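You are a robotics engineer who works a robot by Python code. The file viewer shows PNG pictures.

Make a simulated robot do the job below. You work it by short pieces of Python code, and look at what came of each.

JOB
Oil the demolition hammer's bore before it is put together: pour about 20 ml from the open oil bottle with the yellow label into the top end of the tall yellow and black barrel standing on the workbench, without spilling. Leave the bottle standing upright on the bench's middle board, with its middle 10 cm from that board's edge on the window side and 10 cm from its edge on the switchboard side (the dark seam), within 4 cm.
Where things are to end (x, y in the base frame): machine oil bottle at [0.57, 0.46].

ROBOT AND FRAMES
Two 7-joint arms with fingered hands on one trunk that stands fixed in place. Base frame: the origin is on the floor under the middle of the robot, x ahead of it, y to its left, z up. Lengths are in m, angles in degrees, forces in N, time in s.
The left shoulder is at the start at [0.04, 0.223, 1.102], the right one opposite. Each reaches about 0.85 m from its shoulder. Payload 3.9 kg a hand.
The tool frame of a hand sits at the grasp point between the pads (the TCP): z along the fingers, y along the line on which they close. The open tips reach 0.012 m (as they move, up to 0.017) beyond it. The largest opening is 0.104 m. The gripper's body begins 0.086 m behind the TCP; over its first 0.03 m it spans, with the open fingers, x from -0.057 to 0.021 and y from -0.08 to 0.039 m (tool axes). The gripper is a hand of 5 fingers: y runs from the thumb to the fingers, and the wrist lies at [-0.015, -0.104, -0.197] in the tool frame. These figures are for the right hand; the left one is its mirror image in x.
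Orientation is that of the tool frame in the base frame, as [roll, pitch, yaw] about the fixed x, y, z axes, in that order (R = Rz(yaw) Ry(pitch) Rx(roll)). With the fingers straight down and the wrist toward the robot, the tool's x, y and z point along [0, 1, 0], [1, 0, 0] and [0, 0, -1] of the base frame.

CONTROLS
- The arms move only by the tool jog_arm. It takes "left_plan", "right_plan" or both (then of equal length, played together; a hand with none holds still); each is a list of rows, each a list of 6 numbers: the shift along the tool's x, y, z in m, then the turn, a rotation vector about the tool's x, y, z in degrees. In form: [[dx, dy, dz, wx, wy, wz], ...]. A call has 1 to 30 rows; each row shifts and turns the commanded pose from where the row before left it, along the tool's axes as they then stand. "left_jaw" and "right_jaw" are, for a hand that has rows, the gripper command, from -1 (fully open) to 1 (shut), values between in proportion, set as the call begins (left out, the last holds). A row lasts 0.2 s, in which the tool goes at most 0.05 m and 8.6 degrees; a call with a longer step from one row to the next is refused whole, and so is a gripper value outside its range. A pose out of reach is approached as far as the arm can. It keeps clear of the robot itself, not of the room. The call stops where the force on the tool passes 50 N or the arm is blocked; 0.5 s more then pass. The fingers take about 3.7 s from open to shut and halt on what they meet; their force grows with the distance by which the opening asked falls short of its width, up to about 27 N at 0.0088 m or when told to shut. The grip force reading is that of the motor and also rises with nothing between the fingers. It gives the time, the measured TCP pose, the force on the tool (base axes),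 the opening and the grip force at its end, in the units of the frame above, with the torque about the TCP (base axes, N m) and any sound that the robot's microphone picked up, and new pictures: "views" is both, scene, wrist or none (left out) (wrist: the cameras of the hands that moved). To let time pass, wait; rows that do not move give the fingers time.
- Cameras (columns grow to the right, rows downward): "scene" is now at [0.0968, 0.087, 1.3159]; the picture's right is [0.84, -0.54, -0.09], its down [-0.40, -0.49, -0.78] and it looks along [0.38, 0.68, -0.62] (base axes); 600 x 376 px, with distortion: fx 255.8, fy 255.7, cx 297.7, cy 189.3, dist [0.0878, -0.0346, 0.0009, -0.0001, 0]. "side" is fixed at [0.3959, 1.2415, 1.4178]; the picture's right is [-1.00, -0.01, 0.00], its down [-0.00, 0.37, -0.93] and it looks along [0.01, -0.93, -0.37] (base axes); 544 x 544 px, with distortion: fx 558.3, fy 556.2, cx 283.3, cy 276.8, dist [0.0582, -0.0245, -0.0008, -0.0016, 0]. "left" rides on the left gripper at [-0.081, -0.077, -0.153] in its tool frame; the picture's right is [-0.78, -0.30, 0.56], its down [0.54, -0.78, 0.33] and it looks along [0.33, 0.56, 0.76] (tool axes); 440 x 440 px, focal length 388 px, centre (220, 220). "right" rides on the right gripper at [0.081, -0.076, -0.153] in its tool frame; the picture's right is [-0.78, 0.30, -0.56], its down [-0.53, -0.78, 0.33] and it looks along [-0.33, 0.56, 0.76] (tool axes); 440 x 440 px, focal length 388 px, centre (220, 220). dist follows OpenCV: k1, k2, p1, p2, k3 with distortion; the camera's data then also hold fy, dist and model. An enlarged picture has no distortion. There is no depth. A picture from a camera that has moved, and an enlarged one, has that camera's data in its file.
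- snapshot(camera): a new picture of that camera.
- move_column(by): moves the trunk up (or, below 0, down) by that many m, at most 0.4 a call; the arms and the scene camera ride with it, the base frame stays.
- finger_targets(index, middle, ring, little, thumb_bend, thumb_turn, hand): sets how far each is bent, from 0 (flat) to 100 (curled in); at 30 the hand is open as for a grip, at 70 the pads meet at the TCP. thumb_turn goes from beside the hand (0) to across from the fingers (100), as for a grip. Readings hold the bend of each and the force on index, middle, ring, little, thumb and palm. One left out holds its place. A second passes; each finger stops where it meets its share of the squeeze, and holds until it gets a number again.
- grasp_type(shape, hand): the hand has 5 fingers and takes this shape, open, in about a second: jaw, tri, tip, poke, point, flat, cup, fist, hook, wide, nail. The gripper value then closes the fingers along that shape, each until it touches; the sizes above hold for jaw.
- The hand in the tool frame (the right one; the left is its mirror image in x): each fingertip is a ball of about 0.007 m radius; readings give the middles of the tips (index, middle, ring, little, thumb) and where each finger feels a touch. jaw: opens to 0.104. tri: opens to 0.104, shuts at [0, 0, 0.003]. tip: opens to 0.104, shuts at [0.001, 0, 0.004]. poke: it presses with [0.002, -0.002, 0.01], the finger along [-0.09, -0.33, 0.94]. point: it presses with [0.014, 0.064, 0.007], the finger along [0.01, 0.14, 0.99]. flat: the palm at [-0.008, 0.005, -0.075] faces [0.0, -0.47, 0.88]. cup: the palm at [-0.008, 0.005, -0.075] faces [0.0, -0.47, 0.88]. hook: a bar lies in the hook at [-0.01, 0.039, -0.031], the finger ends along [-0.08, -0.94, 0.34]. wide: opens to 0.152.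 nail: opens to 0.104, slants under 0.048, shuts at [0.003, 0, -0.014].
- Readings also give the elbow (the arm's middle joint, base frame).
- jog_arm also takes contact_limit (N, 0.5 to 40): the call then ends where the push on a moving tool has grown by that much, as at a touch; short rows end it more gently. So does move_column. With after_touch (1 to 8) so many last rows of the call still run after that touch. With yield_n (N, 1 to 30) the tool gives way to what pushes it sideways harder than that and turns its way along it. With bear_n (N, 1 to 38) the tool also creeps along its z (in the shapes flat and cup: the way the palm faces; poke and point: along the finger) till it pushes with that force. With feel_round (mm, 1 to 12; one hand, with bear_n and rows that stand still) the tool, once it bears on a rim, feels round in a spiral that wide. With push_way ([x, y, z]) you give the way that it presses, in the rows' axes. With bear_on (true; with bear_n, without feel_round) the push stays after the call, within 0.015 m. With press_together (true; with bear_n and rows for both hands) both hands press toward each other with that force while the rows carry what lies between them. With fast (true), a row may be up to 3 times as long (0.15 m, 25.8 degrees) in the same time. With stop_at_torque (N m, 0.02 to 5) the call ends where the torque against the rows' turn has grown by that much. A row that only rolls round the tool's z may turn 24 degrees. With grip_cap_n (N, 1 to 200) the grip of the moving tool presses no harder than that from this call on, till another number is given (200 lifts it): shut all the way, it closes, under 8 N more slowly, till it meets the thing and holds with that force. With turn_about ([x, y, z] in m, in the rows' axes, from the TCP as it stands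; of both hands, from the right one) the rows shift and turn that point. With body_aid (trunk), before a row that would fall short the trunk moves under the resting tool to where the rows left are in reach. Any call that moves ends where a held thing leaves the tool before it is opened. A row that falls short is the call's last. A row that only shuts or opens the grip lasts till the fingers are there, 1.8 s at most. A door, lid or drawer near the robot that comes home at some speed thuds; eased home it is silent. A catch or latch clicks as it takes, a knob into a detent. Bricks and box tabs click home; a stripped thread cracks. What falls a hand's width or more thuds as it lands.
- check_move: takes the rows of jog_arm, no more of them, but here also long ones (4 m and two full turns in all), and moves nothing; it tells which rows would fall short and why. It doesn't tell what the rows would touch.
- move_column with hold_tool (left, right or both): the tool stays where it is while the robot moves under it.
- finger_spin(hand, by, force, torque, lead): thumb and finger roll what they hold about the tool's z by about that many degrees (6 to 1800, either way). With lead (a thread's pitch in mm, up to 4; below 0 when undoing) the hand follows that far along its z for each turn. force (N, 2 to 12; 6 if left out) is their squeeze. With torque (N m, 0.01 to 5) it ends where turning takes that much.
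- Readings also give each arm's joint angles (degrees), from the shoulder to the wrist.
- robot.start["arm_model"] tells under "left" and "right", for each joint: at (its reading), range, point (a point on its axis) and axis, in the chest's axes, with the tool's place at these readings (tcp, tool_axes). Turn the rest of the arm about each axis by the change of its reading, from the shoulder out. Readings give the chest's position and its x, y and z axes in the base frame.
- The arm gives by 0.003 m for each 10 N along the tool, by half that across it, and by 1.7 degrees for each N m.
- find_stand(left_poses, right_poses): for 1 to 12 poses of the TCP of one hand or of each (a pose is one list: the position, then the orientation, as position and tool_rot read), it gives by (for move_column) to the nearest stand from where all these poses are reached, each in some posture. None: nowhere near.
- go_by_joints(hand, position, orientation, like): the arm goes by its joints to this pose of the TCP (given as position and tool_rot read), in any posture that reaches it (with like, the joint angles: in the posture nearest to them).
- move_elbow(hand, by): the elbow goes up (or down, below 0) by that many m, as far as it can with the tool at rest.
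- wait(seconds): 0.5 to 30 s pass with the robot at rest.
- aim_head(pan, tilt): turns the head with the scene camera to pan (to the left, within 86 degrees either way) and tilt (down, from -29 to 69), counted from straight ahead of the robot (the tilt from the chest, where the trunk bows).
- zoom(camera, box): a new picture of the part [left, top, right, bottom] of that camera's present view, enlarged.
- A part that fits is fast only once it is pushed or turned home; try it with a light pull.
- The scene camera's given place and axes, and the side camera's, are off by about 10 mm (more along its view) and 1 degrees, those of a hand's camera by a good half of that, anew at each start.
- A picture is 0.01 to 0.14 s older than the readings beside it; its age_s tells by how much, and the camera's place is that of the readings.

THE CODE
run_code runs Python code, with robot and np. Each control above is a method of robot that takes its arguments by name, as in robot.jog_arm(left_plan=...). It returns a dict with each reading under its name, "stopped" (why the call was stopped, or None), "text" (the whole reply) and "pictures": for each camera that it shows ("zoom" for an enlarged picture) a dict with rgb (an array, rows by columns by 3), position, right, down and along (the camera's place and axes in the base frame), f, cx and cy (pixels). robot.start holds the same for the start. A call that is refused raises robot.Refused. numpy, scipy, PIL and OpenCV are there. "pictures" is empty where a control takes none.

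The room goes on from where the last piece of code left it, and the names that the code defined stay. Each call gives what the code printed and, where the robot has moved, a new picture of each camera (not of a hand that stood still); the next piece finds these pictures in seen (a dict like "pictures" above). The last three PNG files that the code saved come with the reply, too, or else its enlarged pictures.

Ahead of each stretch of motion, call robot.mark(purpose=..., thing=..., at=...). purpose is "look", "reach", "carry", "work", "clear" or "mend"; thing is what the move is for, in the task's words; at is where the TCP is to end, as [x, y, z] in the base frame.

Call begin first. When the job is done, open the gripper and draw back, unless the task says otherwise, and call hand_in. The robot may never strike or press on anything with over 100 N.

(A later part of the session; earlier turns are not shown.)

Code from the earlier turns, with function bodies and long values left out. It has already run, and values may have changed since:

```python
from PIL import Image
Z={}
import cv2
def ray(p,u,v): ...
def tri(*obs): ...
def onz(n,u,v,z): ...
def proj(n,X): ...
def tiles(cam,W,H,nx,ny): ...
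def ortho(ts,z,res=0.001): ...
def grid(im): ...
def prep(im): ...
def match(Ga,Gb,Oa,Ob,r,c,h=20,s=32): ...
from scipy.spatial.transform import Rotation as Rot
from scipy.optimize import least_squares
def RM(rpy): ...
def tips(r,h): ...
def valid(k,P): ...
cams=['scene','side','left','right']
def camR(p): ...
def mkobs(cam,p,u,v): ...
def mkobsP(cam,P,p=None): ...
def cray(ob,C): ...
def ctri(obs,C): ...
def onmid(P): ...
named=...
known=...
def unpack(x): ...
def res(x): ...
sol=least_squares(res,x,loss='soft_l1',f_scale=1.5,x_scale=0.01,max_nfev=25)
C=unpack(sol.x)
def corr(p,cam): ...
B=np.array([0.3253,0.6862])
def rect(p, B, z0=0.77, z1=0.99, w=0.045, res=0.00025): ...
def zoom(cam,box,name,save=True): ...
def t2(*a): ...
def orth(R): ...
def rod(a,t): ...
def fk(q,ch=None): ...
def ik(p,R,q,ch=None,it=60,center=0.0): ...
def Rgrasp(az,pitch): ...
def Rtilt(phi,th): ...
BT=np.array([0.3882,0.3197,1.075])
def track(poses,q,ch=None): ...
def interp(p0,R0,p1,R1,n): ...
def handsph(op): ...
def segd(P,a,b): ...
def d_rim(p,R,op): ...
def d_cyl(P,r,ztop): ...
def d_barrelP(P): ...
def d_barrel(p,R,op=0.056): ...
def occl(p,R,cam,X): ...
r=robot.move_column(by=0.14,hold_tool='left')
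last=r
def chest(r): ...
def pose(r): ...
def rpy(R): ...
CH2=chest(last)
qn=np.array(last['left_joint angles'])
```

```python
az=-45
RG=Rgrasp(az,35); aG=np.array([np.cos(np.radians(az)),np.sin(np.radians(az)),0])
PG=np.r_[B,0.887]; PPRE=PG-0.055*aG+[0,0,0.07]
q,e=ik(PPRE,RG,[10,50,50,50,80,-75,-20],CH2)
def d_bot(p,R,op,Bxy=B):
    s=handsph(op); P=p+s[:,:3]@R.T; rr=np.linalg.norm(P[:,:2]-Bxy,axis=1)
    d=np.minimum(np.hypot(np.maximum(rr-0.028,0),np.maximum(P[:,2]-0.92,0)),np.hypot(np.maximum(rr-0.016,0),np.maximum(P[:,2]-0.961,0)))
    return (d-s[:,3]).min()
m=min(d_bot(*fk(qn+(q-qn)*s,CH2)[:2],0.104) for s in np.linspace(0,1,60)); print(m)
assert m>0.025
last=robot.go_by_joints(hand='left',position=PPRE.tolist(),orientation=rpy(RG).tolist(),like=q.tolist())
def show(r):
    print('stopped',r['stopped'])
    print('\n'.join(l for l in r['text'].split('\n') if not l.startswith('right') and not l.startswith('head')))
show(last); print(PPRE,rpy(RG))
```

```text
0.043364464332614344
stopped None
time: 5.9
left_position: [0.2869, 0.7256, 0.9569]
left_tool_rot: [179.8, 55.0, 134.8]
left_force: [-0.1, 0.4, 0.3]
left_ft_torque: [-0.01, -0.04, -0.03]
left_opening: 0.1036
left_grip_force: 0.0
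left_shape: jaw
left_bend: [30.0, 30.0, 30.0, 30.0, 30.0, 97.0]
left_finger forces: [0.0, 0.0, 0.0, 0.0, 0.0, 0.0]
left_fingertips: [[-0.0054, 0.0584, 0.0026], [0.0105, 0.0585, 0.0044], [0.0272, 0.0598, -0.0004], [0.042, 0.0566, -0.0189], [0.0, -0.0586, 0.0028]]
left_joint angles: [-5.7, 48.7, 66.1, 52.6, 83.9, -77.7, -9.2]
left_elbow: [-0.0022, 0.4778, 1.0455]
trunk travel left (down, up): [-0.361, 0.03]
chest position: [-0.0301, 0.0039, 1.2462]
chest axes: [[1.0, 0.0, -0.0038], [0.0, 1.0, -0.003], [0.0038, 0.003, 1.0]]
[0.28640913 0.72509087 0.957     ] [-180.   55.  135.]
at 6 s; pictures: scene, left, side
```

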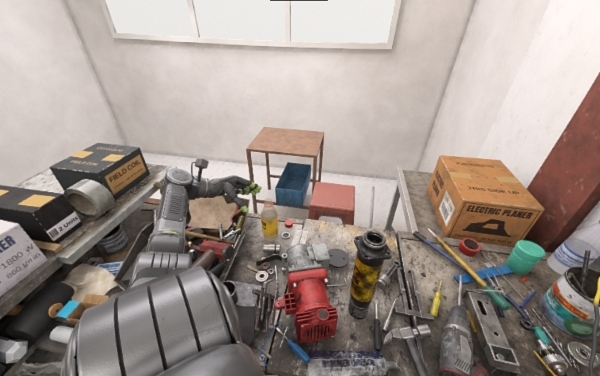

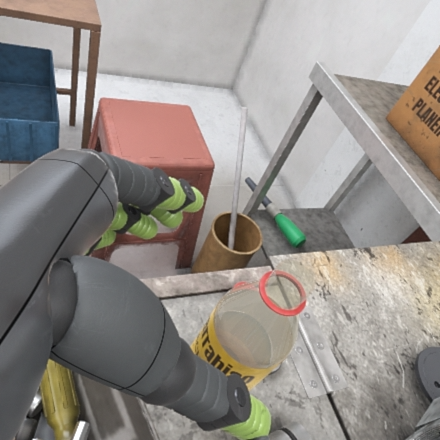

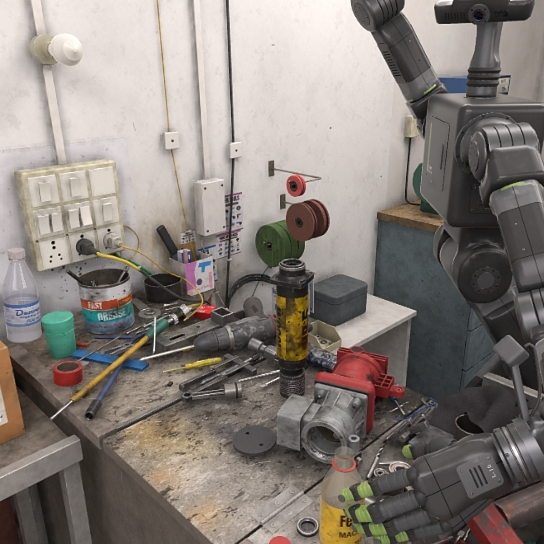

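```python
zoom('left',[180,240,350,410],'l3')
zoom('side',[310,420,434,544],'d7')
zoom('scene',[200,165,320,240],'s9')
print(proj(corr('l3','left'),[0.3253,0.6866,0.9439]),proj(corr('l3','left'),[0.3253,0.6866,0.9598]))
for k in ['h1','h2','h3']: print(k,proj(corr('l3','left'),ctri(named[k],C)[0]))
for t in tips(last,'left'): print(t.round(3),proj(corr('d7','side'),t).round(),proj(corr('s9','scene'),t).round())
```

```text
[286.84207774 143.19580445] [320.02252115 106.4028223 ]
h1 [285.28046107 209.57985787]
h2 [339.57006004 199.63949108]
h3 [375.58768506 277.33721163]
[0.332 0.763 0.96 ] [152. 352.] [294. 117.]
[0.327 0.769 0.946] [174. 412.] [285. 132.]
[0.318 0.779 0.935] [211. 479.] [268. 142.]
[0.299 0.794 0.933] [296. 531.] [235. 142.]
[0.247 0.683 0.955] [428. 154.] [229. 230.]
at 6 s; pictures: l3.png, d7.png, s9.png
```

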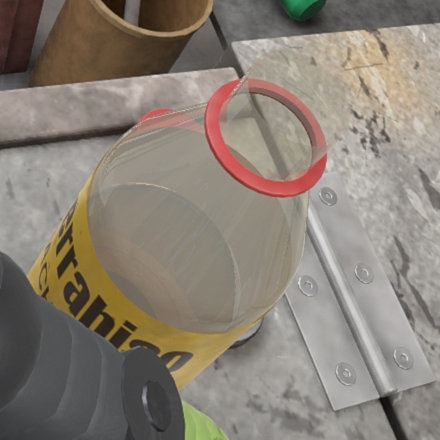

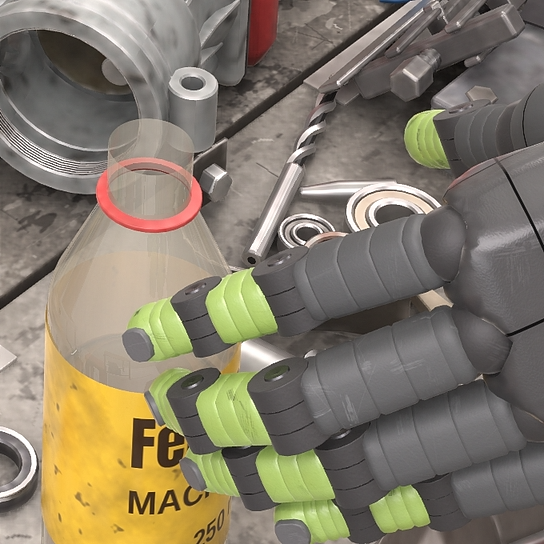

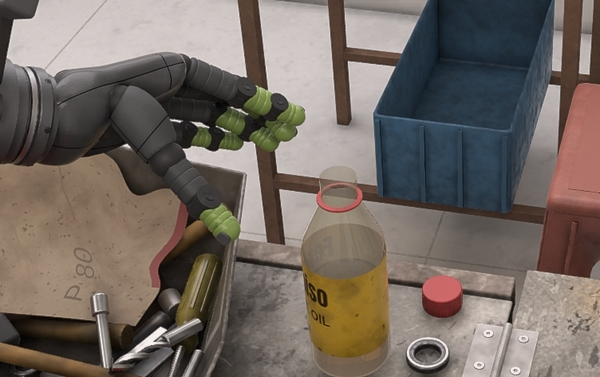

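```python
def ringfit(name,box=None,dbg=False):
    im=Z[name]['rgb'].astype(int); m=((im[...,0]-im[...,1]>45)&(abs(im[...,1]-im[...,2])<30)).astype(np.uint8)
    if box:
        mm=np.zeros_like(m); mm[box[1]:box[3],box[0]:box[2]]=1; m*=mm
    pts=np.argwhere(m)[:,::-1].astype(np.int32); h=cv2.convexHull(pts); return cv2.fitEllipse(h)
print(ringfit('l3',[200,70,335,205]),ringfit('s7',[255,65,322,112]),ringfit('d3',[155,85,315,205]),ringfit('s2',[200,55,275,102]))
named['bring']+=[mkobs('left','l3',266.5,137),mkobs('scene','s7',288,90)]
named['h2']+=[mkobs('left','l3',328,196),mkobs('scene','s7',508,259)]
named['h3']+=[mkobs('left','l3',364,273),mkobs('scene','s7',499,296)]
named['h1']+=[mkobs('scene','s7',466,253)]
named['h4']=[mkobs('left','l3',308,285),mkobs('scene','s7',455,290),mkobs('left','l2',305,112),mkobs('side','d1',163,439),mkobs('scene','s2',453,311)]
named['h5']=[mkobs('left','l3',345,373),mkobs('left','l2',366,139),mkobs('side','d1',213,401)]
named['h6']=[mkobs('left','l3',403,357),mkobs('left','l2',383,83),mkobs('side','d1',172,371)]
named['barrel']+=[mkobs('scene','s8',328,139)]
tp=tips(last,'left')
known+=[(mkobs('side','d7',149,339),tp[0],0.001),(mkobs('side','d7',428,141),tp[4],0.001),(mkobs('side','d7',298,520),tp[3],0.001),(mkobs('scene','s9',296,115),tp[0],0.001),(mkobs('scene','s9',229,228),tp[4],0.001)]
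sol=least_squares(res,sol.x,loss='soft_l1',f_scale=1.5,x_scale=0.01,max_nfev=25); C=unpack(sol.x)
print('table',sol.x[24],'rms',np.sqrt(np.mean(sol.fun**2)))
for c in cams: print(c,(C[c][:3]*1000).round(1),np.degrees(C[c][3:]).round(2))
for k,v in named.items(): X,e=ctri(v,C); print(k,X.round(4),(np.abs(e).max()*1000).round(1))
print(sol.fun[-24:].round(1))
```

```text
((264.8861389160156, 137.53054809570312), (101.78038787841797, 137.00807189941406), 131.9084930419922) ((287.5198669433594, 89.28395080566406), (35.624961853027344, 56.93191909790039), 84.88831329345703) ((234.9932098388672, 146.70957946777344), (103.1323013305664, 148.73570251464844), 96.72190856933594) ((236.869140625, 79.32859802246094), (33.28443908691406, 64.03591918945312), 80.65719604492188)
table 0.8003826193852972 rms 0.20734654926725274
scene [-3.7  1.7  0.9] [0.35 0.67 0.01]
side [ 3.3  2.6 -8.1] [-0.29 -0.15  0.24]
left [ 5.7 -0.4 -6.6] [ 0.16 -0.17  0.13]
right [-2.7 -0.2 -6. ] [ 0.02 -0.43  0.02]
barrel [0.3878 0.3199 1.0728] 0.3
btop [0.3251 0.6875 0.9593] 0.0
bring [0.3252 0.6887 0.9413] 0.1
cap [0.4053 0.6946 0.8172] 0.4
seal [0.3677 0.6537 0.8061] 0.2
h1 [0.4161 0.6497 0.8024] 0.3
h2 [0.4344 0.6314 0.8026] 0.2
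h3 [0.4119 0.6089 0.8026] 0.3
h4 [0.3934 0.6272 0.8026] 0.4
h5 [0.3712 0.6045 0.8023] 0.2
h6 [0.3895 0.5863 0.8025] 0.1
[ 0.5 -0.1  0.2  0.1 -0.   0.  -0.2 -0.   1.  -0.6 -0.2  0.3  0.9  0.  -0.3  1.  -1.1  0.8 -0.8  0.1 -0.3  0.2 -0.3 -0.2]
at 6 s; pictures: none, as the robot has not moved
```

```python
B=np.array([0.3252,0.6884]); BT=np.array([0.3878,0.3199,1.0728]); ZT=0.8004
def rows_from(p0,R0,poses):
    rows=[]
    for p,R in poses:
        rows.append(np.r_[R0.T@(p-p0),np.degrees(Rot.from_matrix(R0.T@R).as_rotvec())].tolist()); p0,R0=p,R
    return rows
def ease(n):
    s=np.arange(1,n+1)/n; return 0.35*s+0.65*(3*s**2-2*s**3)
def line(p0,R0,p1,R1,n):
    w=Rot.from_matrix(R1@R0.T).as_rotvec()
    return [(p0+(p1-p0)*s,Rot.from_rotvec(w*s).as_matrix()@R0) for s in ease(n)]
PG=np.r_[B,0.883]+0.002*aG
robot.mark(purpose='reach',thing='machine oil bottle',at=PG.tolist())
cmd=(PPRE,RG)
ps=line(*cmd,PG,RG,7)
last=robot.jog_arm(left_plan=rows_from(*cmd,ps),left_jaw=-0.55); cmd=ps[-1]
show(last); print(PG)
zoom('left',[220,130,440,350],'l4')
zoom('side',[310,420,434,544],'d8')
zoom('scene',[210,180,330,255],'s10')
```

```text
stopped None
time: 7.7
left_position: [0.3269, 0.6856, 0.8829]
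left_tool_rot: [179.7, 55.2, 134.7]
left_force: [-0.3, 0.6, -0.3]
left_ft_torque: [-0.04, 0.04, -0.03]
left_opening: 0.0796
left_grip_force: 0.0
left_shape: jaw
left_bend: [39.0, 39.0, 39.0, 39.0, 39.0, 99.0]
left_finger forces: [0.0, 0.0, 0.0, 0.0, 0.0, 0.0]
left_fingertips: [[-0.0065, 0.0474, 0.0035], [0.0108, 0.047, 0.0037], [0.0277, 0.0481, 0.0], [0.0433, 0.0488, -0.0147], [0.0004, -0.0475, 0.0031]]
left_joint angles: [-0.6, 40.6, 59.8, 52.9, 81.3, -70.8, -13.7]
left_elbow: [0.0189, 0.454, 1.0081]
left joints allow a turn about the tool's z of: [20.0, -110.0]
trunk travel left (down, up): [-0.361, 0.03]
chest position: [-0.0298, 0.0036, 1.2462]
chest axes: [[1.0, 0.0, -0.004], [0.0, 1.0, -0.0027], [0.004, 0.0027, 1.0]]
[0.32661421 0.68698579 0.883     ]
at 8 s; pictures: scene, left, side, l4.png, d8.png, s10.png
```

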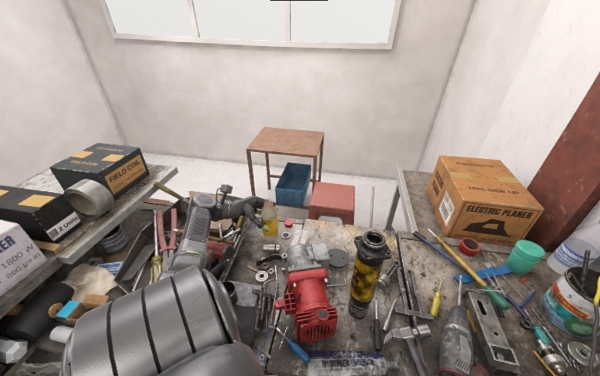

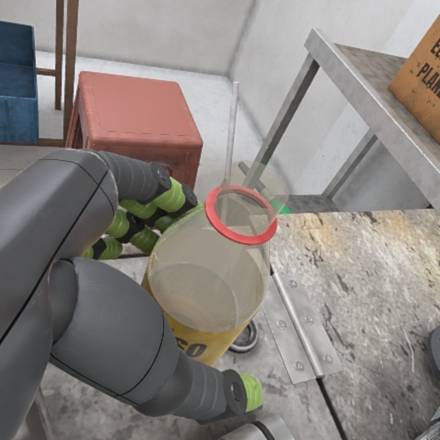

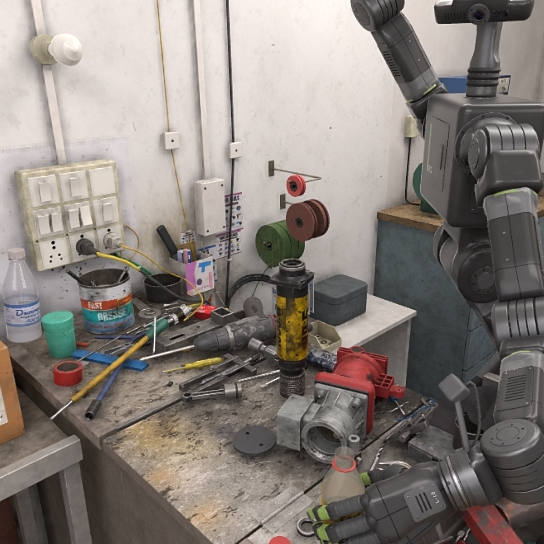

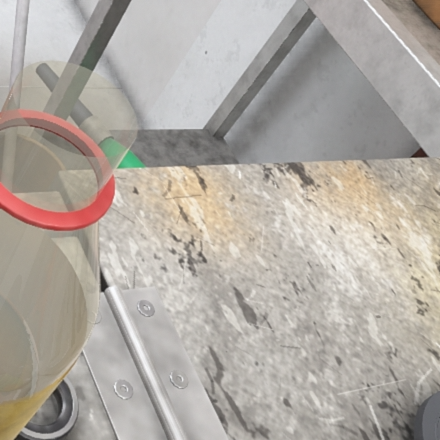

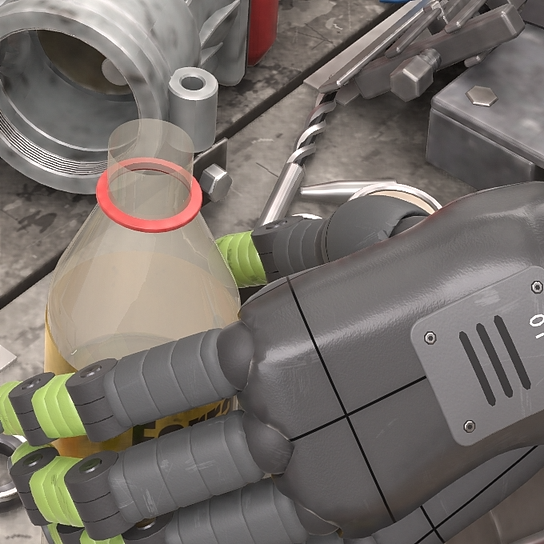

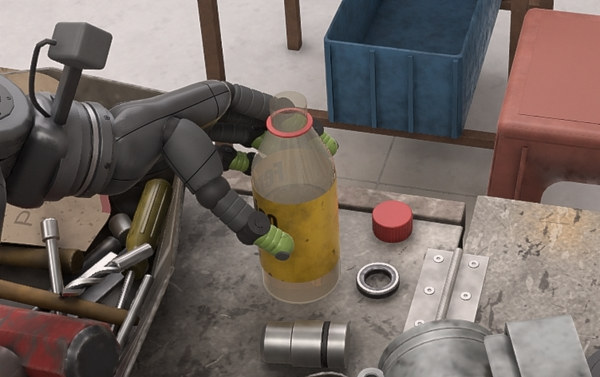

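```python
zoom('left',[110,150,330,370],'l5'); R5=last
print(ringfit('l5',[180,60,345,200]),proj(corr('l5','left'),np.r_[B,0.9413]))
last=robot.jog_arm(left_plan=[[0]*6]*2,left_jaw=1,grip_cap_n=20)
show(last)
zoom('left',[110,150,330,370],'l6')
zoom('scene',[210,180,330,255],'s11')
```

```text
((261.4855041503906, 129.71170043945312), (108.83599090576172, 155.5424041748047), 118.7735366821289) [272.83408404 124.94260447]
stopped None
time: 9.6
left_position: [0.3269, 0.686, 0.8833]
left_tool_rot: [179.7, 55.0, 134.8]
left_force: [0.5, 0.0, -0.3]
left_mean force: [0.28, 0.01, 0.13]
left_ft_torque: [0.1, 0.01, -0.01]
left_opening: 0.0455
left_grip_force: 19.8
left_shape: jaw
left_bend: [53.0, 51.0, 52.0, 56.0, 55.0, 100.0]
left_finger forces: [9.0, 6.9, 2.7, 0.0, 18.4, 0.1]
left_fingertips: [[-0.006, 0.0297, 0.0044], [0.0107, 0.0325, 0.0045], [0.0276, 0.0313, 0.0], [0.0429, 0.0274, -0.0119], [-0.0009, -0.0313, 0.0025]]
left_touch: [[-0.0046, 0.0275, 0.0018], [0.011, 0.0269, 0.0039], [0.0273, 0.0264, 0.0025], -, [-0.0005, -0.0257, 0.0039]]
left_joint angles: [-0.6, 40.6, 59.8, 53.0, 81.3, -70.7, -13.7]
left_elbow: [0.0189, 0.454, 1.0081]
left joints allow a turn about the tool's z of: [20.0, -110.0]
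trunk travel left (down, up): [-0.361, 0.03]
chest position: [-0.0299, 0.0038, 1.2462]
chest axes: [[1.0, 0.0, -0.004], [0.0, 1.0, -0.0029], [0.004, 0.0029, 1.0]]
at 10 s; pictures: scene, left, side, l5.png, l6.png, s11.png
```

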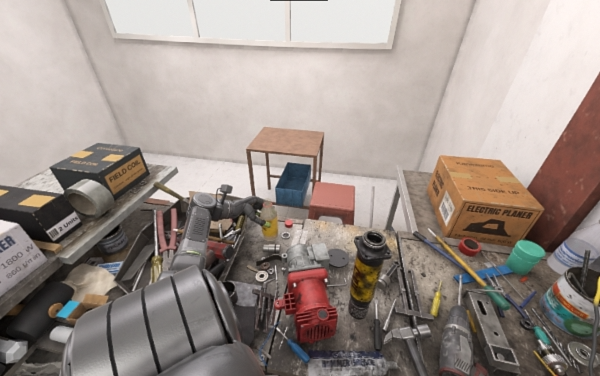

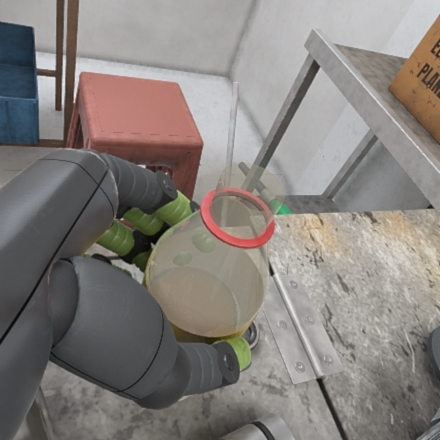

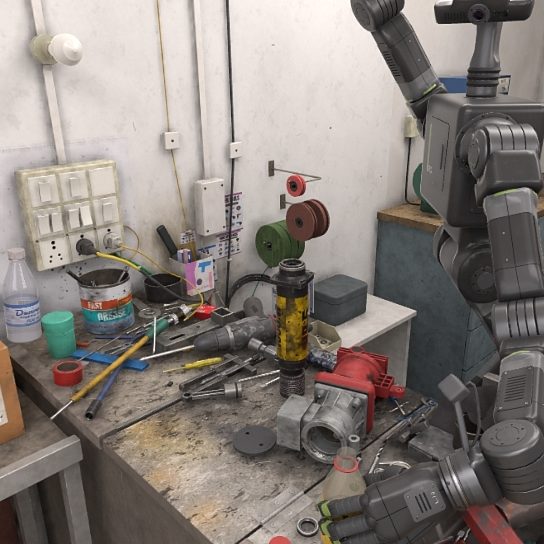

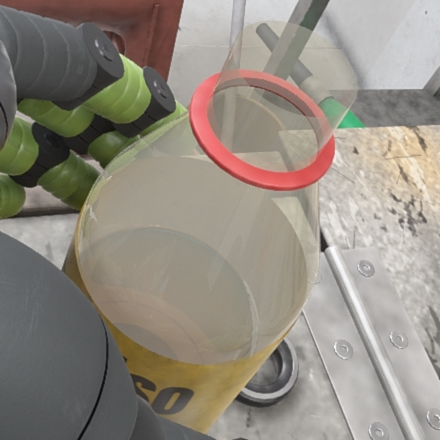

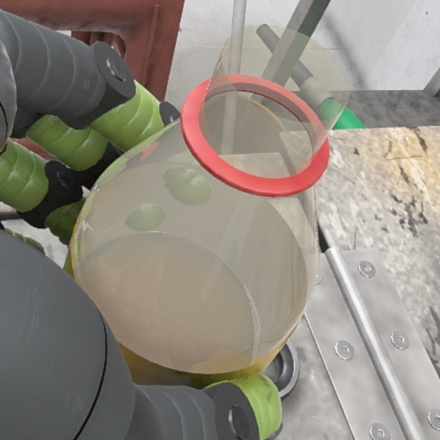

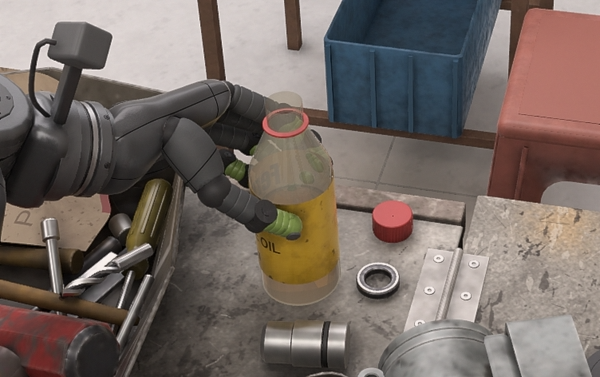

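```python
def basis(u):
    u=u/np.linalg.norm(u); a=np.cross(u,[0.3,0.9,0.1]); a/=np.linalg.norm(a); return a,np.cross(u,a)
def circ(c,u,r,n=90):
    a,b=basis(np.array(u,float)); t=np.linspace(0,2*np.pi,n,endpoint=False); return c+r*(np.outer(np.cos(t),a)+np.outer(np.sin(t),b))
def projN(p,P):
    q=P-p['position']; a=q@p['along']; return np.stack([p['cx']+p['f']*(q@p['right'])/a,p['cy']+p['f']*(q@p['down'])/a],-1)
DIRS=np.stack([np.cos(np.linspace(0,2*np.pi,36,endpoint=False)),np.sin(np.linspace(0,2*np.pi,36,endpoint=False))])
def ringsup(p,box):
    im=p['rgb'].astype(int); m=((im[...,0]-im[...,1]>45)&(abs(im[...,1]-im[...,2])<30))
    mm=np.zeros_like(m); mm[box[1]:box[3],box[0]:box[2]]=1
    pts=np.argwhere(m&mm)[:,::-1]+0.5; return (pts@DIRS).max(0)
def ringmodel(p,c,u,R=0.0135,r=0.0013):
    return (projN(p,circ(c,u,R))@DIRS).max(0)+r*p['f']/((c-p['position'])@p['along'])
def ringcentre(name,cam,box,c0,u=(0,0,1)):
    p=corr(name,cam); s=ringsup(p,box)
    f=least_squares(lambda c:ringmodel(p,c,u)-s,c0,loss='soft_l1',x_scale=0.001); return proj(p,f.x),f.x,np.std(f.fun)
ro=[]
for n,cam,box in [('l3','left',[200,70,335,205]),('l5','left',[180,60,345,200]),('s7','scene',[255,65,322,112]),('d3','side',[155,85,315,205]),('s2','scene',[200,55,275,102])]:
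    uv,c,e=ringcentre(n,cam,box,np.r_[B,0.941]); print(n,uv.round(1),c.round(4),e.round(2)); ro.append(mkobs(cam,n,*uv))
named['bring']=ro; named.pop('btop',None)
named['h2']+=[mkobs('left','l5',366,268)]; named['h3']+=[mkobs('left','l5',399,340)]; named['h4']+=[mkobs('left','l5',343.5,349)]; named['h5']+=[mkobs('left','l5',378,432)]
sol=least_squares(res,sol.x,loss='soft_l1',f_scale=1.5,x_scale=0.01,max_nfev=25); C=unpack(sol.x)
print('table',sol.x[24],'rms',np.sqrt(np.mean(sol.fun**2)))
for c in cams: print(c,(C[c][:3]*1000).round(1),np.degrees(C[c][3:]).round(2))
for k,v in named.items(): X,e=ctri(v,C); print(k,X.round(4),(np.abs(e).max()*1000).round(1))
print(sol.fun[-24:].round(1))
RC=ctri(named['bring'],C)[0]; BT=ctri(named['barrel'],C)[0]; ZT=sol.x[24]
def draw(p,curves,k=2,gain=1.0,off=0):
    im=cv2.resize(p['rgb'],None,fx=k,fy=k,interpolation=cv2.INTER_CUBIC)
    im=np.ascontiguousarray(np.clip((im.astype(float)-off)*gain,0,255).astype(np.uint8))
    for P,col in curves:
        for u,v in projN(p,P)*k-0.5:
            if -10<u<5000 and -10<v<5000: cv2.circle(im,(int(round(u)),int(round(v))),1,col,-1)
    return im
U=np.array([0,0,1.])
cv=[(circ(RC+U*h,U,r,48),col) for h,r,col in [(0.016,0.0118,(0,0,255)),(-0.046,0.0283,(0,0,255)),(-0.076,0.0268,(255,0,0)),(-0.118,0.0283,(0,0,255)),(ZT-RC[2],0.026,(0,160,0))]]
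Image.fromarray(draw(corr('l5','left'),cv,2,2.0,90)).save('a.png'); Image.fromarray(draw(corr('d3','side'),cv,2,2.0,80)).save('b.png'); Image.fromarray(draw(corr('s2','scene'),cv,3,1.8,50)[60:1060,500:1100]).save('c.png')
```

```text
l3 [265.9 136.1] [0.3235 0.6893 0.9437] 0.43
l5 [263.2 127.4] [0.3233 0.6897 0.9412] 0.44
s7 [288.1  89.5] [0.3211 0.6796 0.9494] 0.41
d3 [235.4 146.3] [0.3265 0.6995 0.9507] 0.37
s2 [237.5  79.6] [0.3258 0.6906 0.9399] 1.57
table 0.800696321802445 rms 0.3087870985385146
scene [-2.9  2.2  0.7] [0.41 0.62 0.02]
side [ 2.3  2.1 -8.5] [-0.3  -0.1   0.25]
left [ 7.5 -1.5 -7.2] [ 0.12 -0.31  0.23]
right [-2.5 -0.1 -5.7] [ 0.01 -0.47  0.03]
barrel [0.3877 0.3193 1.073 ] 0.3
bring [0.3255 0.6887 0.9418] 0.7
cap [0.4056 0.695  0.8174] 0.4
seal [0.3679 0.6539 0.8065] 0.2
h1 [0.4163 0.6499 0.8028] 0.3
h2 [0.4346 0.6316 0.8029] 0.5
h3 [0.412  0.609  0.8029] 0.7
h4 [0.3936 0.6273 0.803 ] 0.5
h5 [0.3714 0.6047 0.8026] 0.7
h6 [0.3897 0.5863 0.8031] 0.2
[ 0.4 -0.1 -0.1  0.   0.  -0.3 -0.1 -0.   0.8 -0.9 -0.1  0.2  0.7  0.2 -0.4  0.7 -0.9  0.7 -0.9 -0.1 -0.7  0.  -0.4 -0.5]
at 10 s; pictures: a.png, b.png, c.png
```

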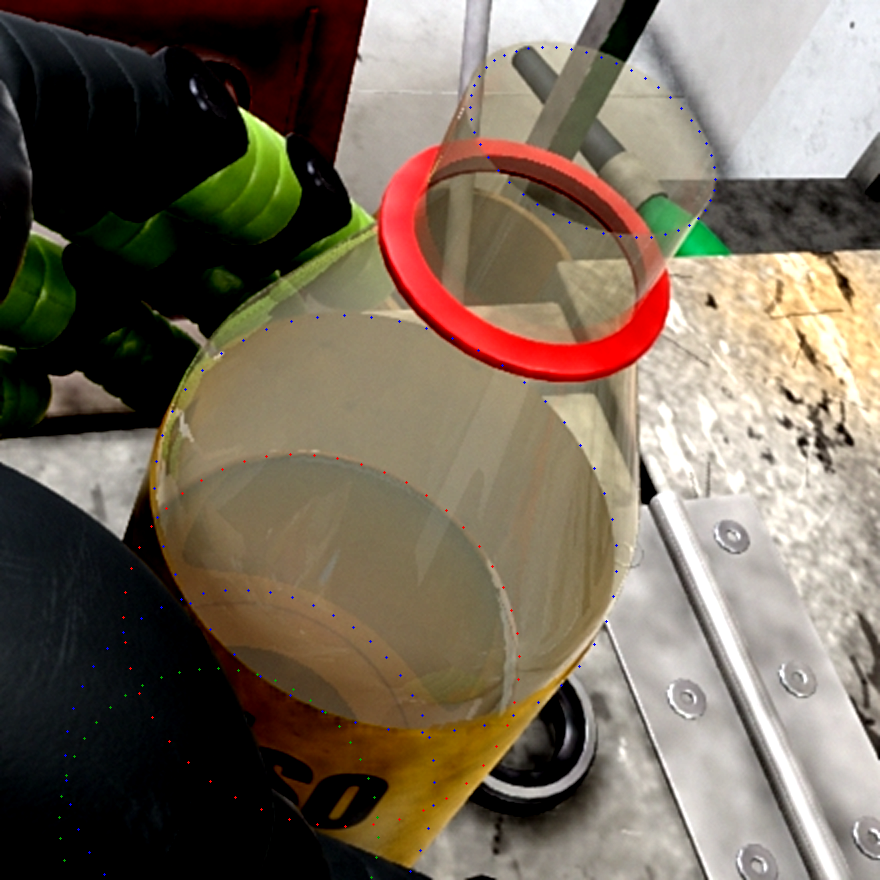

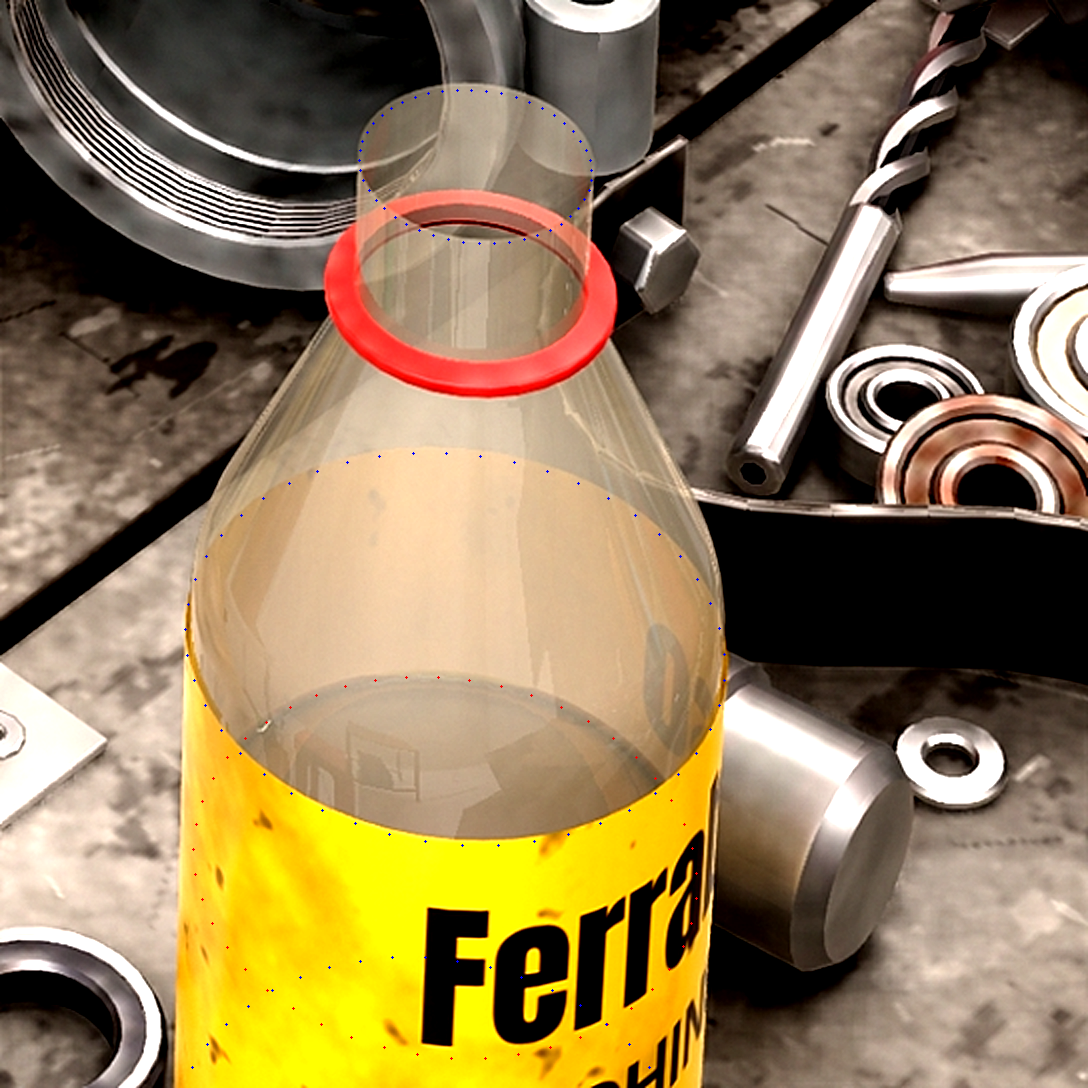

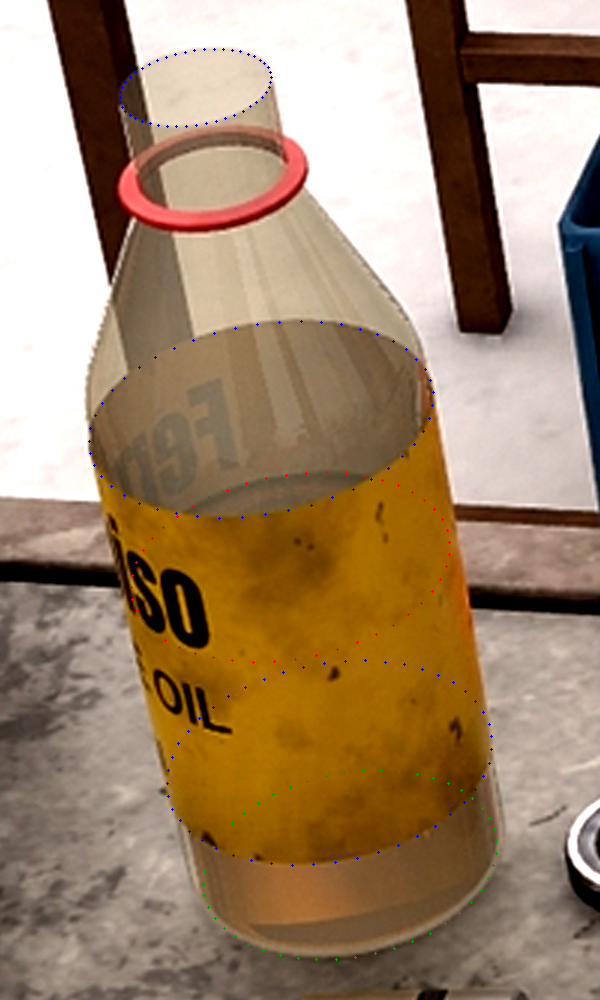

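```python
sd=corr('d6','side')
for uv in [(368,32),(544,90),(400,66),(325,185)]:
    o,d=ray(sd,*uv); print(uv,[(o+d*(s-o[0]-o[1])/(d[0]+d[1])).round(3) for s in (0.42,0.47,0.52,0.57,0.62)])
def sample(g,uv): return cv2.remap(g,(uv[...,0]-0.5).astype(np.float32),(uv[...,1]-0.5).astype(np.float32),cv2.INTER_LINEAR,borderMode=cv2.BORDER_REPLICATE)
def edgepts(p,P,w=6,thr=3.0):
    g=cv2.GaussianBlur(p['rgb'].astype(np.float32),(0,0),1.0); uv=projN(p,P); t=np.roll(uv,-1,0)-np.roll(uv,1,0); t/=np.linalg.norm(t,axis=1)[:,None]; n=np.stack([t[:,1],-t[:,0]],1)
    s=np.arange(-w,w+0.01,0.25); pr=sum(sample(g,uv[:,None]+n[:,None]*s[None,:,None]+k*t[:,None]) for k in(-1.5,0,1.5))/3
    gr=np.linalg.norm(pr[:,4:]-pr[:,:-4],axis=2); i=gr.argmax(1); h,wd=g.shape[:2]
    ok=(gr.max(1)>thr)&(i>0)&(i<gr.shape[1]-1)&(uv[:,0]>3)&(uv[:,0]<wd-3)&(uv[:,1]>3)&(uv[:,1]<h-3)
    return uv+n*s[2:-2][i][:,None],n,ok
FEAT=[(0.0162,0.0118),(-0.0458,0.0283),(-0.118,0.0283)]
def ringbox(p,c,u,m):
    uv=projN(p,circ(c,u,0.0148)); return [max(0,int(uv[:,0].min()-m)),max(0,int(uv[:,1].min()-m)),int(uv[:,0].max()+m),int(uv[:,1].max()+m)]
def fitbottle(views,c,u,ws=(14,8,4,2.5),verbose=True):
    # views: (picture, features to use, use the ring)
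    c=np.array(c,float);u=np.array(u,float)
    for w in ws:
        a,b=basis(u); data=[]
        def cc(c,u,h,r,n=90):
            a2=a-u*(a@u); a2/=np.linalg.norm(a2); t=np.linspace(0,2*np.pi,n,endpoint=False); return c+u*h+r*(np.outer(np.cos(t),a2)+np.outer(np.sin(t),np.cross(u,a2)))
        for p,fs,ring in views:
            data.append((p,[(FEAT[k],)+edgepts(p,cc(c,u,*FEAT[k]),w) for k in fs],ringsup(p,ringbox(p,c,u,w+6)) if ring else None))
        def f(x):
            c2=c+x[:3];u2=u+a*x[3]+b*x[4];u2/=np.linalg.norm(u2);r=[]
            for p,ed,s in data:
                for ft,e,n,ok in ed: r.append((((projN(p,cc(c2,u2,*ft))-e)*n).sum(1))[ok])
                if s is not None: r.append(ringmodel(p,c2,u2)-s)
            return np.concatenate(r)
        s=least_squares(f,np.zeros(5),loss='cauchy',f_scale=max(0.7,w/4),x_scale=[.001]*3+[.02]*2); c=c+s.x[:3];u=u+a*s.x[3]+b*s.x[4];u/=np.linalg.norm(u)
    if verbose: print('fit n',len(s.fun),'median',np.median(np.abs(s.fun)).round(2))
    return c,u
c5,u5=fitbottle([(corr('l5','left'),[0,1],True)],RC,U); print(c5.round(4),u5.round(4))
c6,u6=fitbottle([(corr('l6','left'),[0,1],True)],RC,U); print(c6.round(4),u6.round(4))
c6,u6=fitbottle([(corr('l6','left'),[0,1],True),(corr('s11','scene'),[0,1,2],True)],c6,u6,ws=(5,3,2)); print(c6.round(4),u6.round(4))
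p,R=cmd; ct=R.T@(c6-p); ut=R.T@u6; print('in tool',ct,ut)
```

```text
(368, 32) [array([0.042, 0.378, 0.879]), array([0.057, 0.413, 0.901]), array([0.071, 0.449, 0.923]), array([0.085, 0.485, 0.945]), array([0.1  , 0.52 , 0.967])]
(544, 90) [array([-0.03 ,  0.45 ,  0.887]), array([-0.013,  0.483,  0.909]), array([0.005, 0.515, 0.93 ]), array([0.022, 0.548, 0.952]), array([0.039, 0.581, 0.974])]
(400, 66) [array([0.027, 0.393, 0.866]), array([0.042, 0.428, 0.888]), array([0.057, 0.463, 0.911]), array([0.072, 0.498, 0.933]), array([0.087, 0.533, 0.956])]
(325, 185) [array([0.051, 0.369, 0.763]), array([0.065, 0.405, 0.79 ]), array([0.079, 0.441, 0.817]), array([0.093, 0.477, 0.844]), array([0.107, 0.513, 0.87 ])]
fit n 186 median 0.46
[0.3246 0.689  0.9427] [-0.0039 -0.0031  1.    ]
fit n 180 median 0.46
[0.322  0.6897 0.9433] [-0.0136  0.0184  0.9997]
fit n 398 median 0.45
[0.3226 0.6898 0.9427] [-0.0114  0.0212  0.9997]
in tool [-0.04610028 -0.00085637 -0.03823363] [-0.80569468  0.00696966 -0.59229006]
at 10 s; pictures: none, as the robot has not moved
```

```python
CH2=chest(last); qn=np.array(last['left_joint angles'])
def minrot(a,b):
    v=np.cross(a,b); s=np.linalg.norm(v); return np.eye(3) if s<1e-9 else rod(v/s,np.arctan2(s,a@b))
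def Rup(az): R=Rgrasp(az,35); return minrot(R@ut,U)@R
def lip_t(R):
    u=R@ut; dn=-U+u*(u@U); dn/=np.linalg.norm(dn); return R@ct+0.0162*u+0.0118*dn
def pourpose(az,phi,th,back,up):
    R=Rtilt(phi,th)@Rup(az); f=np.array([np.cos(np.radians(phi)),np.sin(np.radians(phi)),0])
    return BT-back*f+[0,0,up]-lip_t(R),R
PROF=[(0.0162,0.0118),(0.008,0.0118),(0,0.015),(-0.01,0.0175),(-0.02,0.023),(-0.03,0.027),(-0.04,0.0283),(-0.06,0.0283),(-0.08,0.0283),(-0.1,0.0283),(-0.12,0.0283),(-0.141,0.0283)]
def botpts(p,R): c=p+R@ct;u=R@ut; return np.vstack([circ(c+u*h,u,r,24) for h,r in PROF])
def trackmn(poses,q,ch):
    out=[]
    for p,R in poses: q,e=ik(p,R,q,ch); out.append(np.r_[q,e*1000])
    return np.array(out)
def rep(q,ch=None):
    p,R,P,A=fk(q[:7],ch or CH2); print(np.round(q),'tcp',p.round(3),'el',P[3].round(2),'tilt',np.degrees(np.arccos((R@ut)[2])).round(),'hand',round(d_barrel(p,R)*1000),'bottle',round(d_barrelP(botpts(p,R)).min()*1000))
PL=PG+[0.005,0,0.08]
Q=trackmn(line(*cmd,PL,RG,5),qn,CH2)
for q in Q: rep(q)
ql=Q[-1][:7]
for az,phi in [(-85,-130),(-90,-130),(-95,-140),(-90,-140)]:
  for j2 in [45,55]:
    print('---',az,phi,j2)
    pp=pourpose(az,phi,50,0.04,0.04)
    q,e=ik(*pp,[-5,j2,30,125,70,-60,-10],CH2); print(e)
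    for s in [0.25,0.5,0.75,0.9,1]: rep(ql+(q-ql)*s)
    ps=[pourpose(az,phi,50+35*s,0.04*(1-s)**2+0.004,0.04-0.028*s) for s in np.linspace(0.1,1,10)]
    for qq in trackmn(ps,q,CH2)[[3,6,9]]: rep(qq)
```

```text
[0.02 0.45 1.01] tilt 1.0 hand 297 bottle 302
[ -1.  42.  60.  57.  81. -72.  -9.   0.] tcp [0.328 0.687 0.913] el [0.01 0.46 1.01] tilt 1.0 hand 297 bottle 301
[ -2.  42.  60.  60.  81. -73.  -5.   0.] tcp [0.33  0.687 0.933] el [0.01 0.46 1.02] tilt 1.0 hand 297 bottle 301
[ -3.  43.  61.  63.  80. -74.  -2.   0.] tcp [0.331 0.687 0.952] el [0.01 0.46 1.02] tilt 1.0 hand 296 bottle 301
[ -3.  44.  61.  64.  80. -74.  -0.   0.] tcp [0.332 0.687 0.963] el [0.01 0.46 1.02] tilt 1.0 hand 296 bottle 301
--- -85 -130 45
5.1446504102295776e-05
[ -3.  44.  53.  77.  78. -70.  -3.] tcp [0.379 0.642 0.992] el [0.01 0.46 1.02] tilt 13.0 hand 250 bottle 249
[ -2.  43.  45.  89.  76. -66.  -5.] tcp [0.42  0.577 1.021] el [0.01 0.46 1.02] tilt 26.0 hand 190 bottle 179
[ -2.  43.  36. 101.  75. -61.  -7.] tcp [0.449 0.494 1.047] el [0.02 0.46 1.02] tilt 39.0 hand 119 bottle 101
[ -2.  43.  31. 109.  74. -59.  -9.] tcp [0.457 0.437 1.062] el [0.02 0.46 1.01] tilt 46.0 hand 72 bottle 56
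[ -1.  43.  28. 114.  73. -57.  -9.] tcp [0.458 0.397 1.072] el [0.02 0.45 1.01] tilt 50.0 hand 39 bottle 31
[ -6.  39.  30. 121.  67. -51. -18.   0.] tcp [0.449 0.387 1.078] el [-0.    0.44  1.  ] tilt 64.0 hand 30 bottle 19
[ -9.  37.  30. 125.  64. -46. -25.   0.] tcp [0.444 0.381 1.083] el [-0.02  0.43  0.99] tilt 74.0 hand 27 bottle 10
[-12.  35.  30. 127.  62. -39. -35.   0.] tcp [0.442 0.379 1.089] el [-0.03  0.42  0.99] tilt 85.0 hand 29 bottle 6
--- -85 -130 55
0.0001756945473832128
[ -3.  44.  52.  77.  79. -69.  -2.] tcp [0.379 0.646 0.996] el [0.01 0.46 1.02] tilt 14.0 hand 253 bottle 253
[ -3.  45.  44.  89.  77. -64.  -4.] tcp [0.421 0.582 1.026] el [0.01 0.47 1.02] tilt 27.0 hand 195 bottle 183
[ -4.  46.  36. 101.  76. -59.  -6.] tcp [0.45  0.497 1.051] el [0.01 0.47 1.02] tilt 39.0 hand 123 bottle 105
[ -4.  46.  31. 109.  75. -55.  -7.] tcp [0.458 0.439 1.064] el [0.01 0.47 1.03] tilt 46.0 hand 73 bottle 58
[ -4.  46.  27. 114.  74. -53.  -8.] tcp [0.458 0.397 1.072] el [0.01 0.47 1.03] tilt 50.0 hand 39 bottle 31
[ -9.  42.  29. 121.  67. -47. -16.   0.] tcp [0.449 0.387 1.078] el [-0.01  0.45  1.01] tilt 64.0 hand 30 bottle 19
[-12.  40.  29. 125.  63. -42. -23.   0.] tcp [0.444 0.381 1.083] el [-0.02  0.44  1.  ] tilt 74.0 hand 27 bottle 10
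[-14.  38.  29. 127.  62. -36. -32.   0.] tcp [0.442 0.379 1.089] el [-0.04  0.43  1.  ] tilt 85.0 hand 29 bottle 6
--- -90 -130 45
6.086768553815727e-05
[ -2.  44.  52.  76.  79. -70.  -3.] tcp [0.381 0.642 0.998] el [0.01 0.47 1.02] tilt 13.0 hand 249 bottle 249
[ -1.  45.  43.  88.  78. -67.  -6.] tcp [0.422 0.576 1.028] el [0.02 0.47 1.03] tilt 27.0 hand 190 bottle 179
[ -1.  46.  35. 100.  77. -63.  -8.] tcp [0.45  0.493 1.053] el [0.02 0.47 1.03] tilt 39.0 hand 120 bottle 102
[ -0.  47.  30. 107.  76. -61. -10.] tcp [0.457 0.437 1.065] el [0.03 0.47 1.03] tilt 46.0 hand 73 bottle 57
[  0.  47.  26. 112.  76. -60. -11.] tcp [0.457 0.397 1.072] el [0.03 0.47 1.03] tilt 50.0 hand 41 bottle 31
[ -5.  43.  28. 120.  68. -54. -17.   0.] tcp [0.449 0.387 1.077] el [0.01 0.46 1.01] tilt 64.0 hand 33 bottle 19
[ -8.  41.  29. 125.  63. -49. -23.   0.] tcp [0.444 0.381 1.083] el [-0.01  0.44  1.  ] tilt 74.0 hand 30 bottle 10
[-11.  38.  29. 128.  59. -43. -31.   0.] tcp [0.442 0.379 1.088] el [-0.02  0.44  1.  ] tilt 85.0 hand 31 bottle 6
--- -90 -130 55
0.0001589820590544206
[ -3.  45.  52.  76.  79. -69.  -3.] tcp [0.381 0.646 1.002] el [0.01 0.47 1.03] tilt 14.0 hand 253 bottle 252
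[ -3.  47.  43.  88.  79. -65.  -5.] tcp [0.424 0.581 1.034] el [0.01 0.47 1.03] tilt 28.0 hand 195 bottle 184
[ -2.  49.  34. 100.  78. -60.  -7.] tcp [0.452 0.496 1.058] el [0.02 0.48 1.04] tilt 40.0 hand 123 bottle 106
[ -2.  50.  29. 107.  78. -58.  -9.] tcp [0.458 0.438 1.067] el [0.02 0.48 1.04] tilt 46.0 hand 75 bottle 59
[ -2.  50.  25. 112.  77. -56. -10.] tcp [0.457 0.397 1.072] el [0.02 0.48 1.04] tilt 50.0 hand 41 bottle 31
[ -8.  47.  28. 120.  69. -50. -15.   0.] tcp [0.449 0.387 1.077] el [-0.    0.47  1.03] tilt 64.0 hand 33 bottle 19
[-11.  44.  28. 125.  63. -46. -21.   0.] tcp [0.444 0.381 1.083] el [-0.02  0.46  1.02] tilt 74.0 hand 30 bottle 10
[-13.  42.  28. 128.  59. -40. -28.   0.] tcp [0.442 0.379 1.088] el [-0.03  0.45  1.01] tilt 85.0 hand 31 bottle 6
--- -95 -140 45
1.2175044500208125e-06
[ -1.  45.  51.  75.  82. -70.  -5.] tcp [0.387 0.638 0.999] el [0.02 0.47 1.02] tilt 13.0 hand 245 bottle 245
[  0.  45.  42.  85.  83. -66. -10.] tcp [0.432 0.568 1.03 ] el [0.02 0.47 1.03] tilt 27.0 hand 184 bottle 174
[  2.  46.  32.  96.  84. -62. -16.] tcp [0.462 0.481 1.054] el [0.03 0.47 1.03] tilt 39.0 hand 113 bottle 97
[  3.  47.  26. 102.  85. -59. -19.] tcp [0.47  0.424 1.066] el [0.04 0.47 1.03] tilt 46.0 hand 69 bottle 54
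[  3.  47.  22. 106.  86. -58. -21.] tcp [0.47  0.384 1.072] el [0.04 0.47 1.03] tilt 50.0 hand 39 bottle 31
[ -2.  43.  27. 114.  82. -52. -30.   0.] tcp [0.46  0.375 1.078] el [0.02 0.45 1.01] tilt 64.0 hand 30 bottle 19
[ -6.  39.  28. 118.  80. -48. -39.   0.] tcp [0.454 0.37  1.083] el [0.   0.44 1.  ] tilt 74.0 hand 27 bottle 10
[ -8.  36.  29. 121.  81. -44. -51.   0.] tcp [0.452 0.369 1.089] el [-0.01  0.43  0.99] tilt 85.0 hand 29 bottle 6
--- -95 -140 55
2.987646086789837e-06
[ -2.  46.  51.  75.  82. -69.  -5.] tcp [0.388 0.641 1.004] el [0.01 0.47 1.03] tilt 14.0 hand 249 bottle 248
[ -1.  47.  41.  85.  84. -64. -10.] tcp [0.435 0.572 1.036] el [0.02 0.47 1.03] tilt 28.0 hand 188 bottle 178
[  0.  49.  31.  96.  86. -59. -15.] tcp [0.464 0.484 1.059] el [0.03 0.48 1.04] tilt 40.0 hand 116 bottle 101
[  1.  50.  25. 102.  88. -56. -18.] tcp [0.471 0.425 1.068] el [0.03 0.48 1.04] tilt 46.0 hand 70 bottle 56
[  1.  51.  21. 106.  88. -54. -20.] tcp [0.47  0.384 1.072] el [0.03 0.48 1.05] tilt 50.0 hand 39 bottle 31
[ -5.  47.  25. 114.  84. -48. -29.   0.] tcp [0.46  0.375 1.078] el [0.01 0.47 1.03] tilt 64.0 hand 30 bottle 19
[ -8.  43.  27. 118.  82. -44. -38.   0.] tcp [0.454 0.37  1.083] el [-0.01  0.45  1.01] tilt 74.0 hand 27 bottle 10
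[-10.  40.  28. 121.  82. -40. -50.   0.] tcp [0.452 0.369 1.089] el [-0.02  0.44  1.  ] tilt 85.0 hand 29 bottle 6
--- -90 -140 45
6.598569222493032e-07
[ -2.  44.  52.  75.  81. -69.  -5.] tcp [0.384 0.638 0.994] el [0.01 0.46 1.02] tilt 13.0 hand 246 bottle 246
[ -1.  44.  43.  86.  82. -65. -10.] tcp [0.43  0.57  1.023] el [0.02 0.46 1.02] tilt 26.0 hand 184 bottle 174
[  0.  44.  34.  97.  83. -60. -15.] tcp [0.461 0.483 1.049] el [0.03 0.46 1.02] tilt 39.0 hand 113 bottle 97
[  1.  44.  28. 104.  83. -57. -17.] tcp [0.469 0.425 1.063] el [0.03 0.46 1.02] tilt 46.0 hand 67 bottle 54
[  1.  44.  25. 108.  84. -55. -19.] tcp [0.47  0.384 1.072] el [0.03 0.46 1.02] tilt 50.0 hand 36 bottle 31
[ -4.  39.  28. 115.  81. -50. -31.   0.] tcp [0.46  0.375 1.078] el [0.01 0.44 1.  ] tilt 64.0 hand 27 bottle 19
[ -6.  35.  30. 118.  82. -46. -42.   0.] tcp [0.454 0.37  1.083] el [-0.    0.42  0.98] tilt 74.0 hand 24 bottle 10
[ -8.  32.  30. 120.  85. -43. -56.   0.] tcp [0.452 0.368 1.089] el [-0.01  0.41  0.97] tilt 85.0 hand 26 bottle 6
--- -90 -140 55
2.507882811373294e-06
[ -3.  45.  52.  75.  82. -68.  -5.] tcp [0.385 0.642 0.998] el [0.01 0.47 1.02] tilt 14.0 hand 249 bottle 249
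[ -2.  45.  42.  86.  83. -63. -10.] tcp [0.432 0.574 1.029] el [0.02 0.47 1.03] tilt 28.0 hand 189 bottle 178
[ -1.  46.  33.  97.  84. -57. -14.] tcp [0.462 0.486 1.053] el [0.02 0.47 1.03] tilt 40.0 hand 116 bottle 101
[ -1.  47.  27. 104.  85. -54. -17.] tcp [0.47  0.426 1.065] el [0.02 0.47 1.03] tilt 46.0 hand 69 bottle 56
[ -1.  47.  23. 108.  86. -51. -19.] tcp [0.47  0.384 1.072] el [0.02 0.47 1.03] tilt 50.0 hand 36 bottle 31
[ -6.  42.  27. 115.  83. -46. -30.   0.] tcp [0.46  0.375 1.078] el [0.   0.45 1.01] tilt 64.0 hand 27 bottle 19
[ -8.  38.  28. 118.  83. -42. -41.   0.] tcp [0.454 0.37  1.083] el [-0.01  0.44  1.  ] tilt 74.0 hand 24 bottle 10
[-10.  35.  29. 120.  87. -39. -55.   0.] tcp [0.452 0.368 1.089] el [-0.02  0.42  0.98] tilt 85.0 hand 26 bottle 6
at 10 s; pictures: none, as the robot has not moved
```

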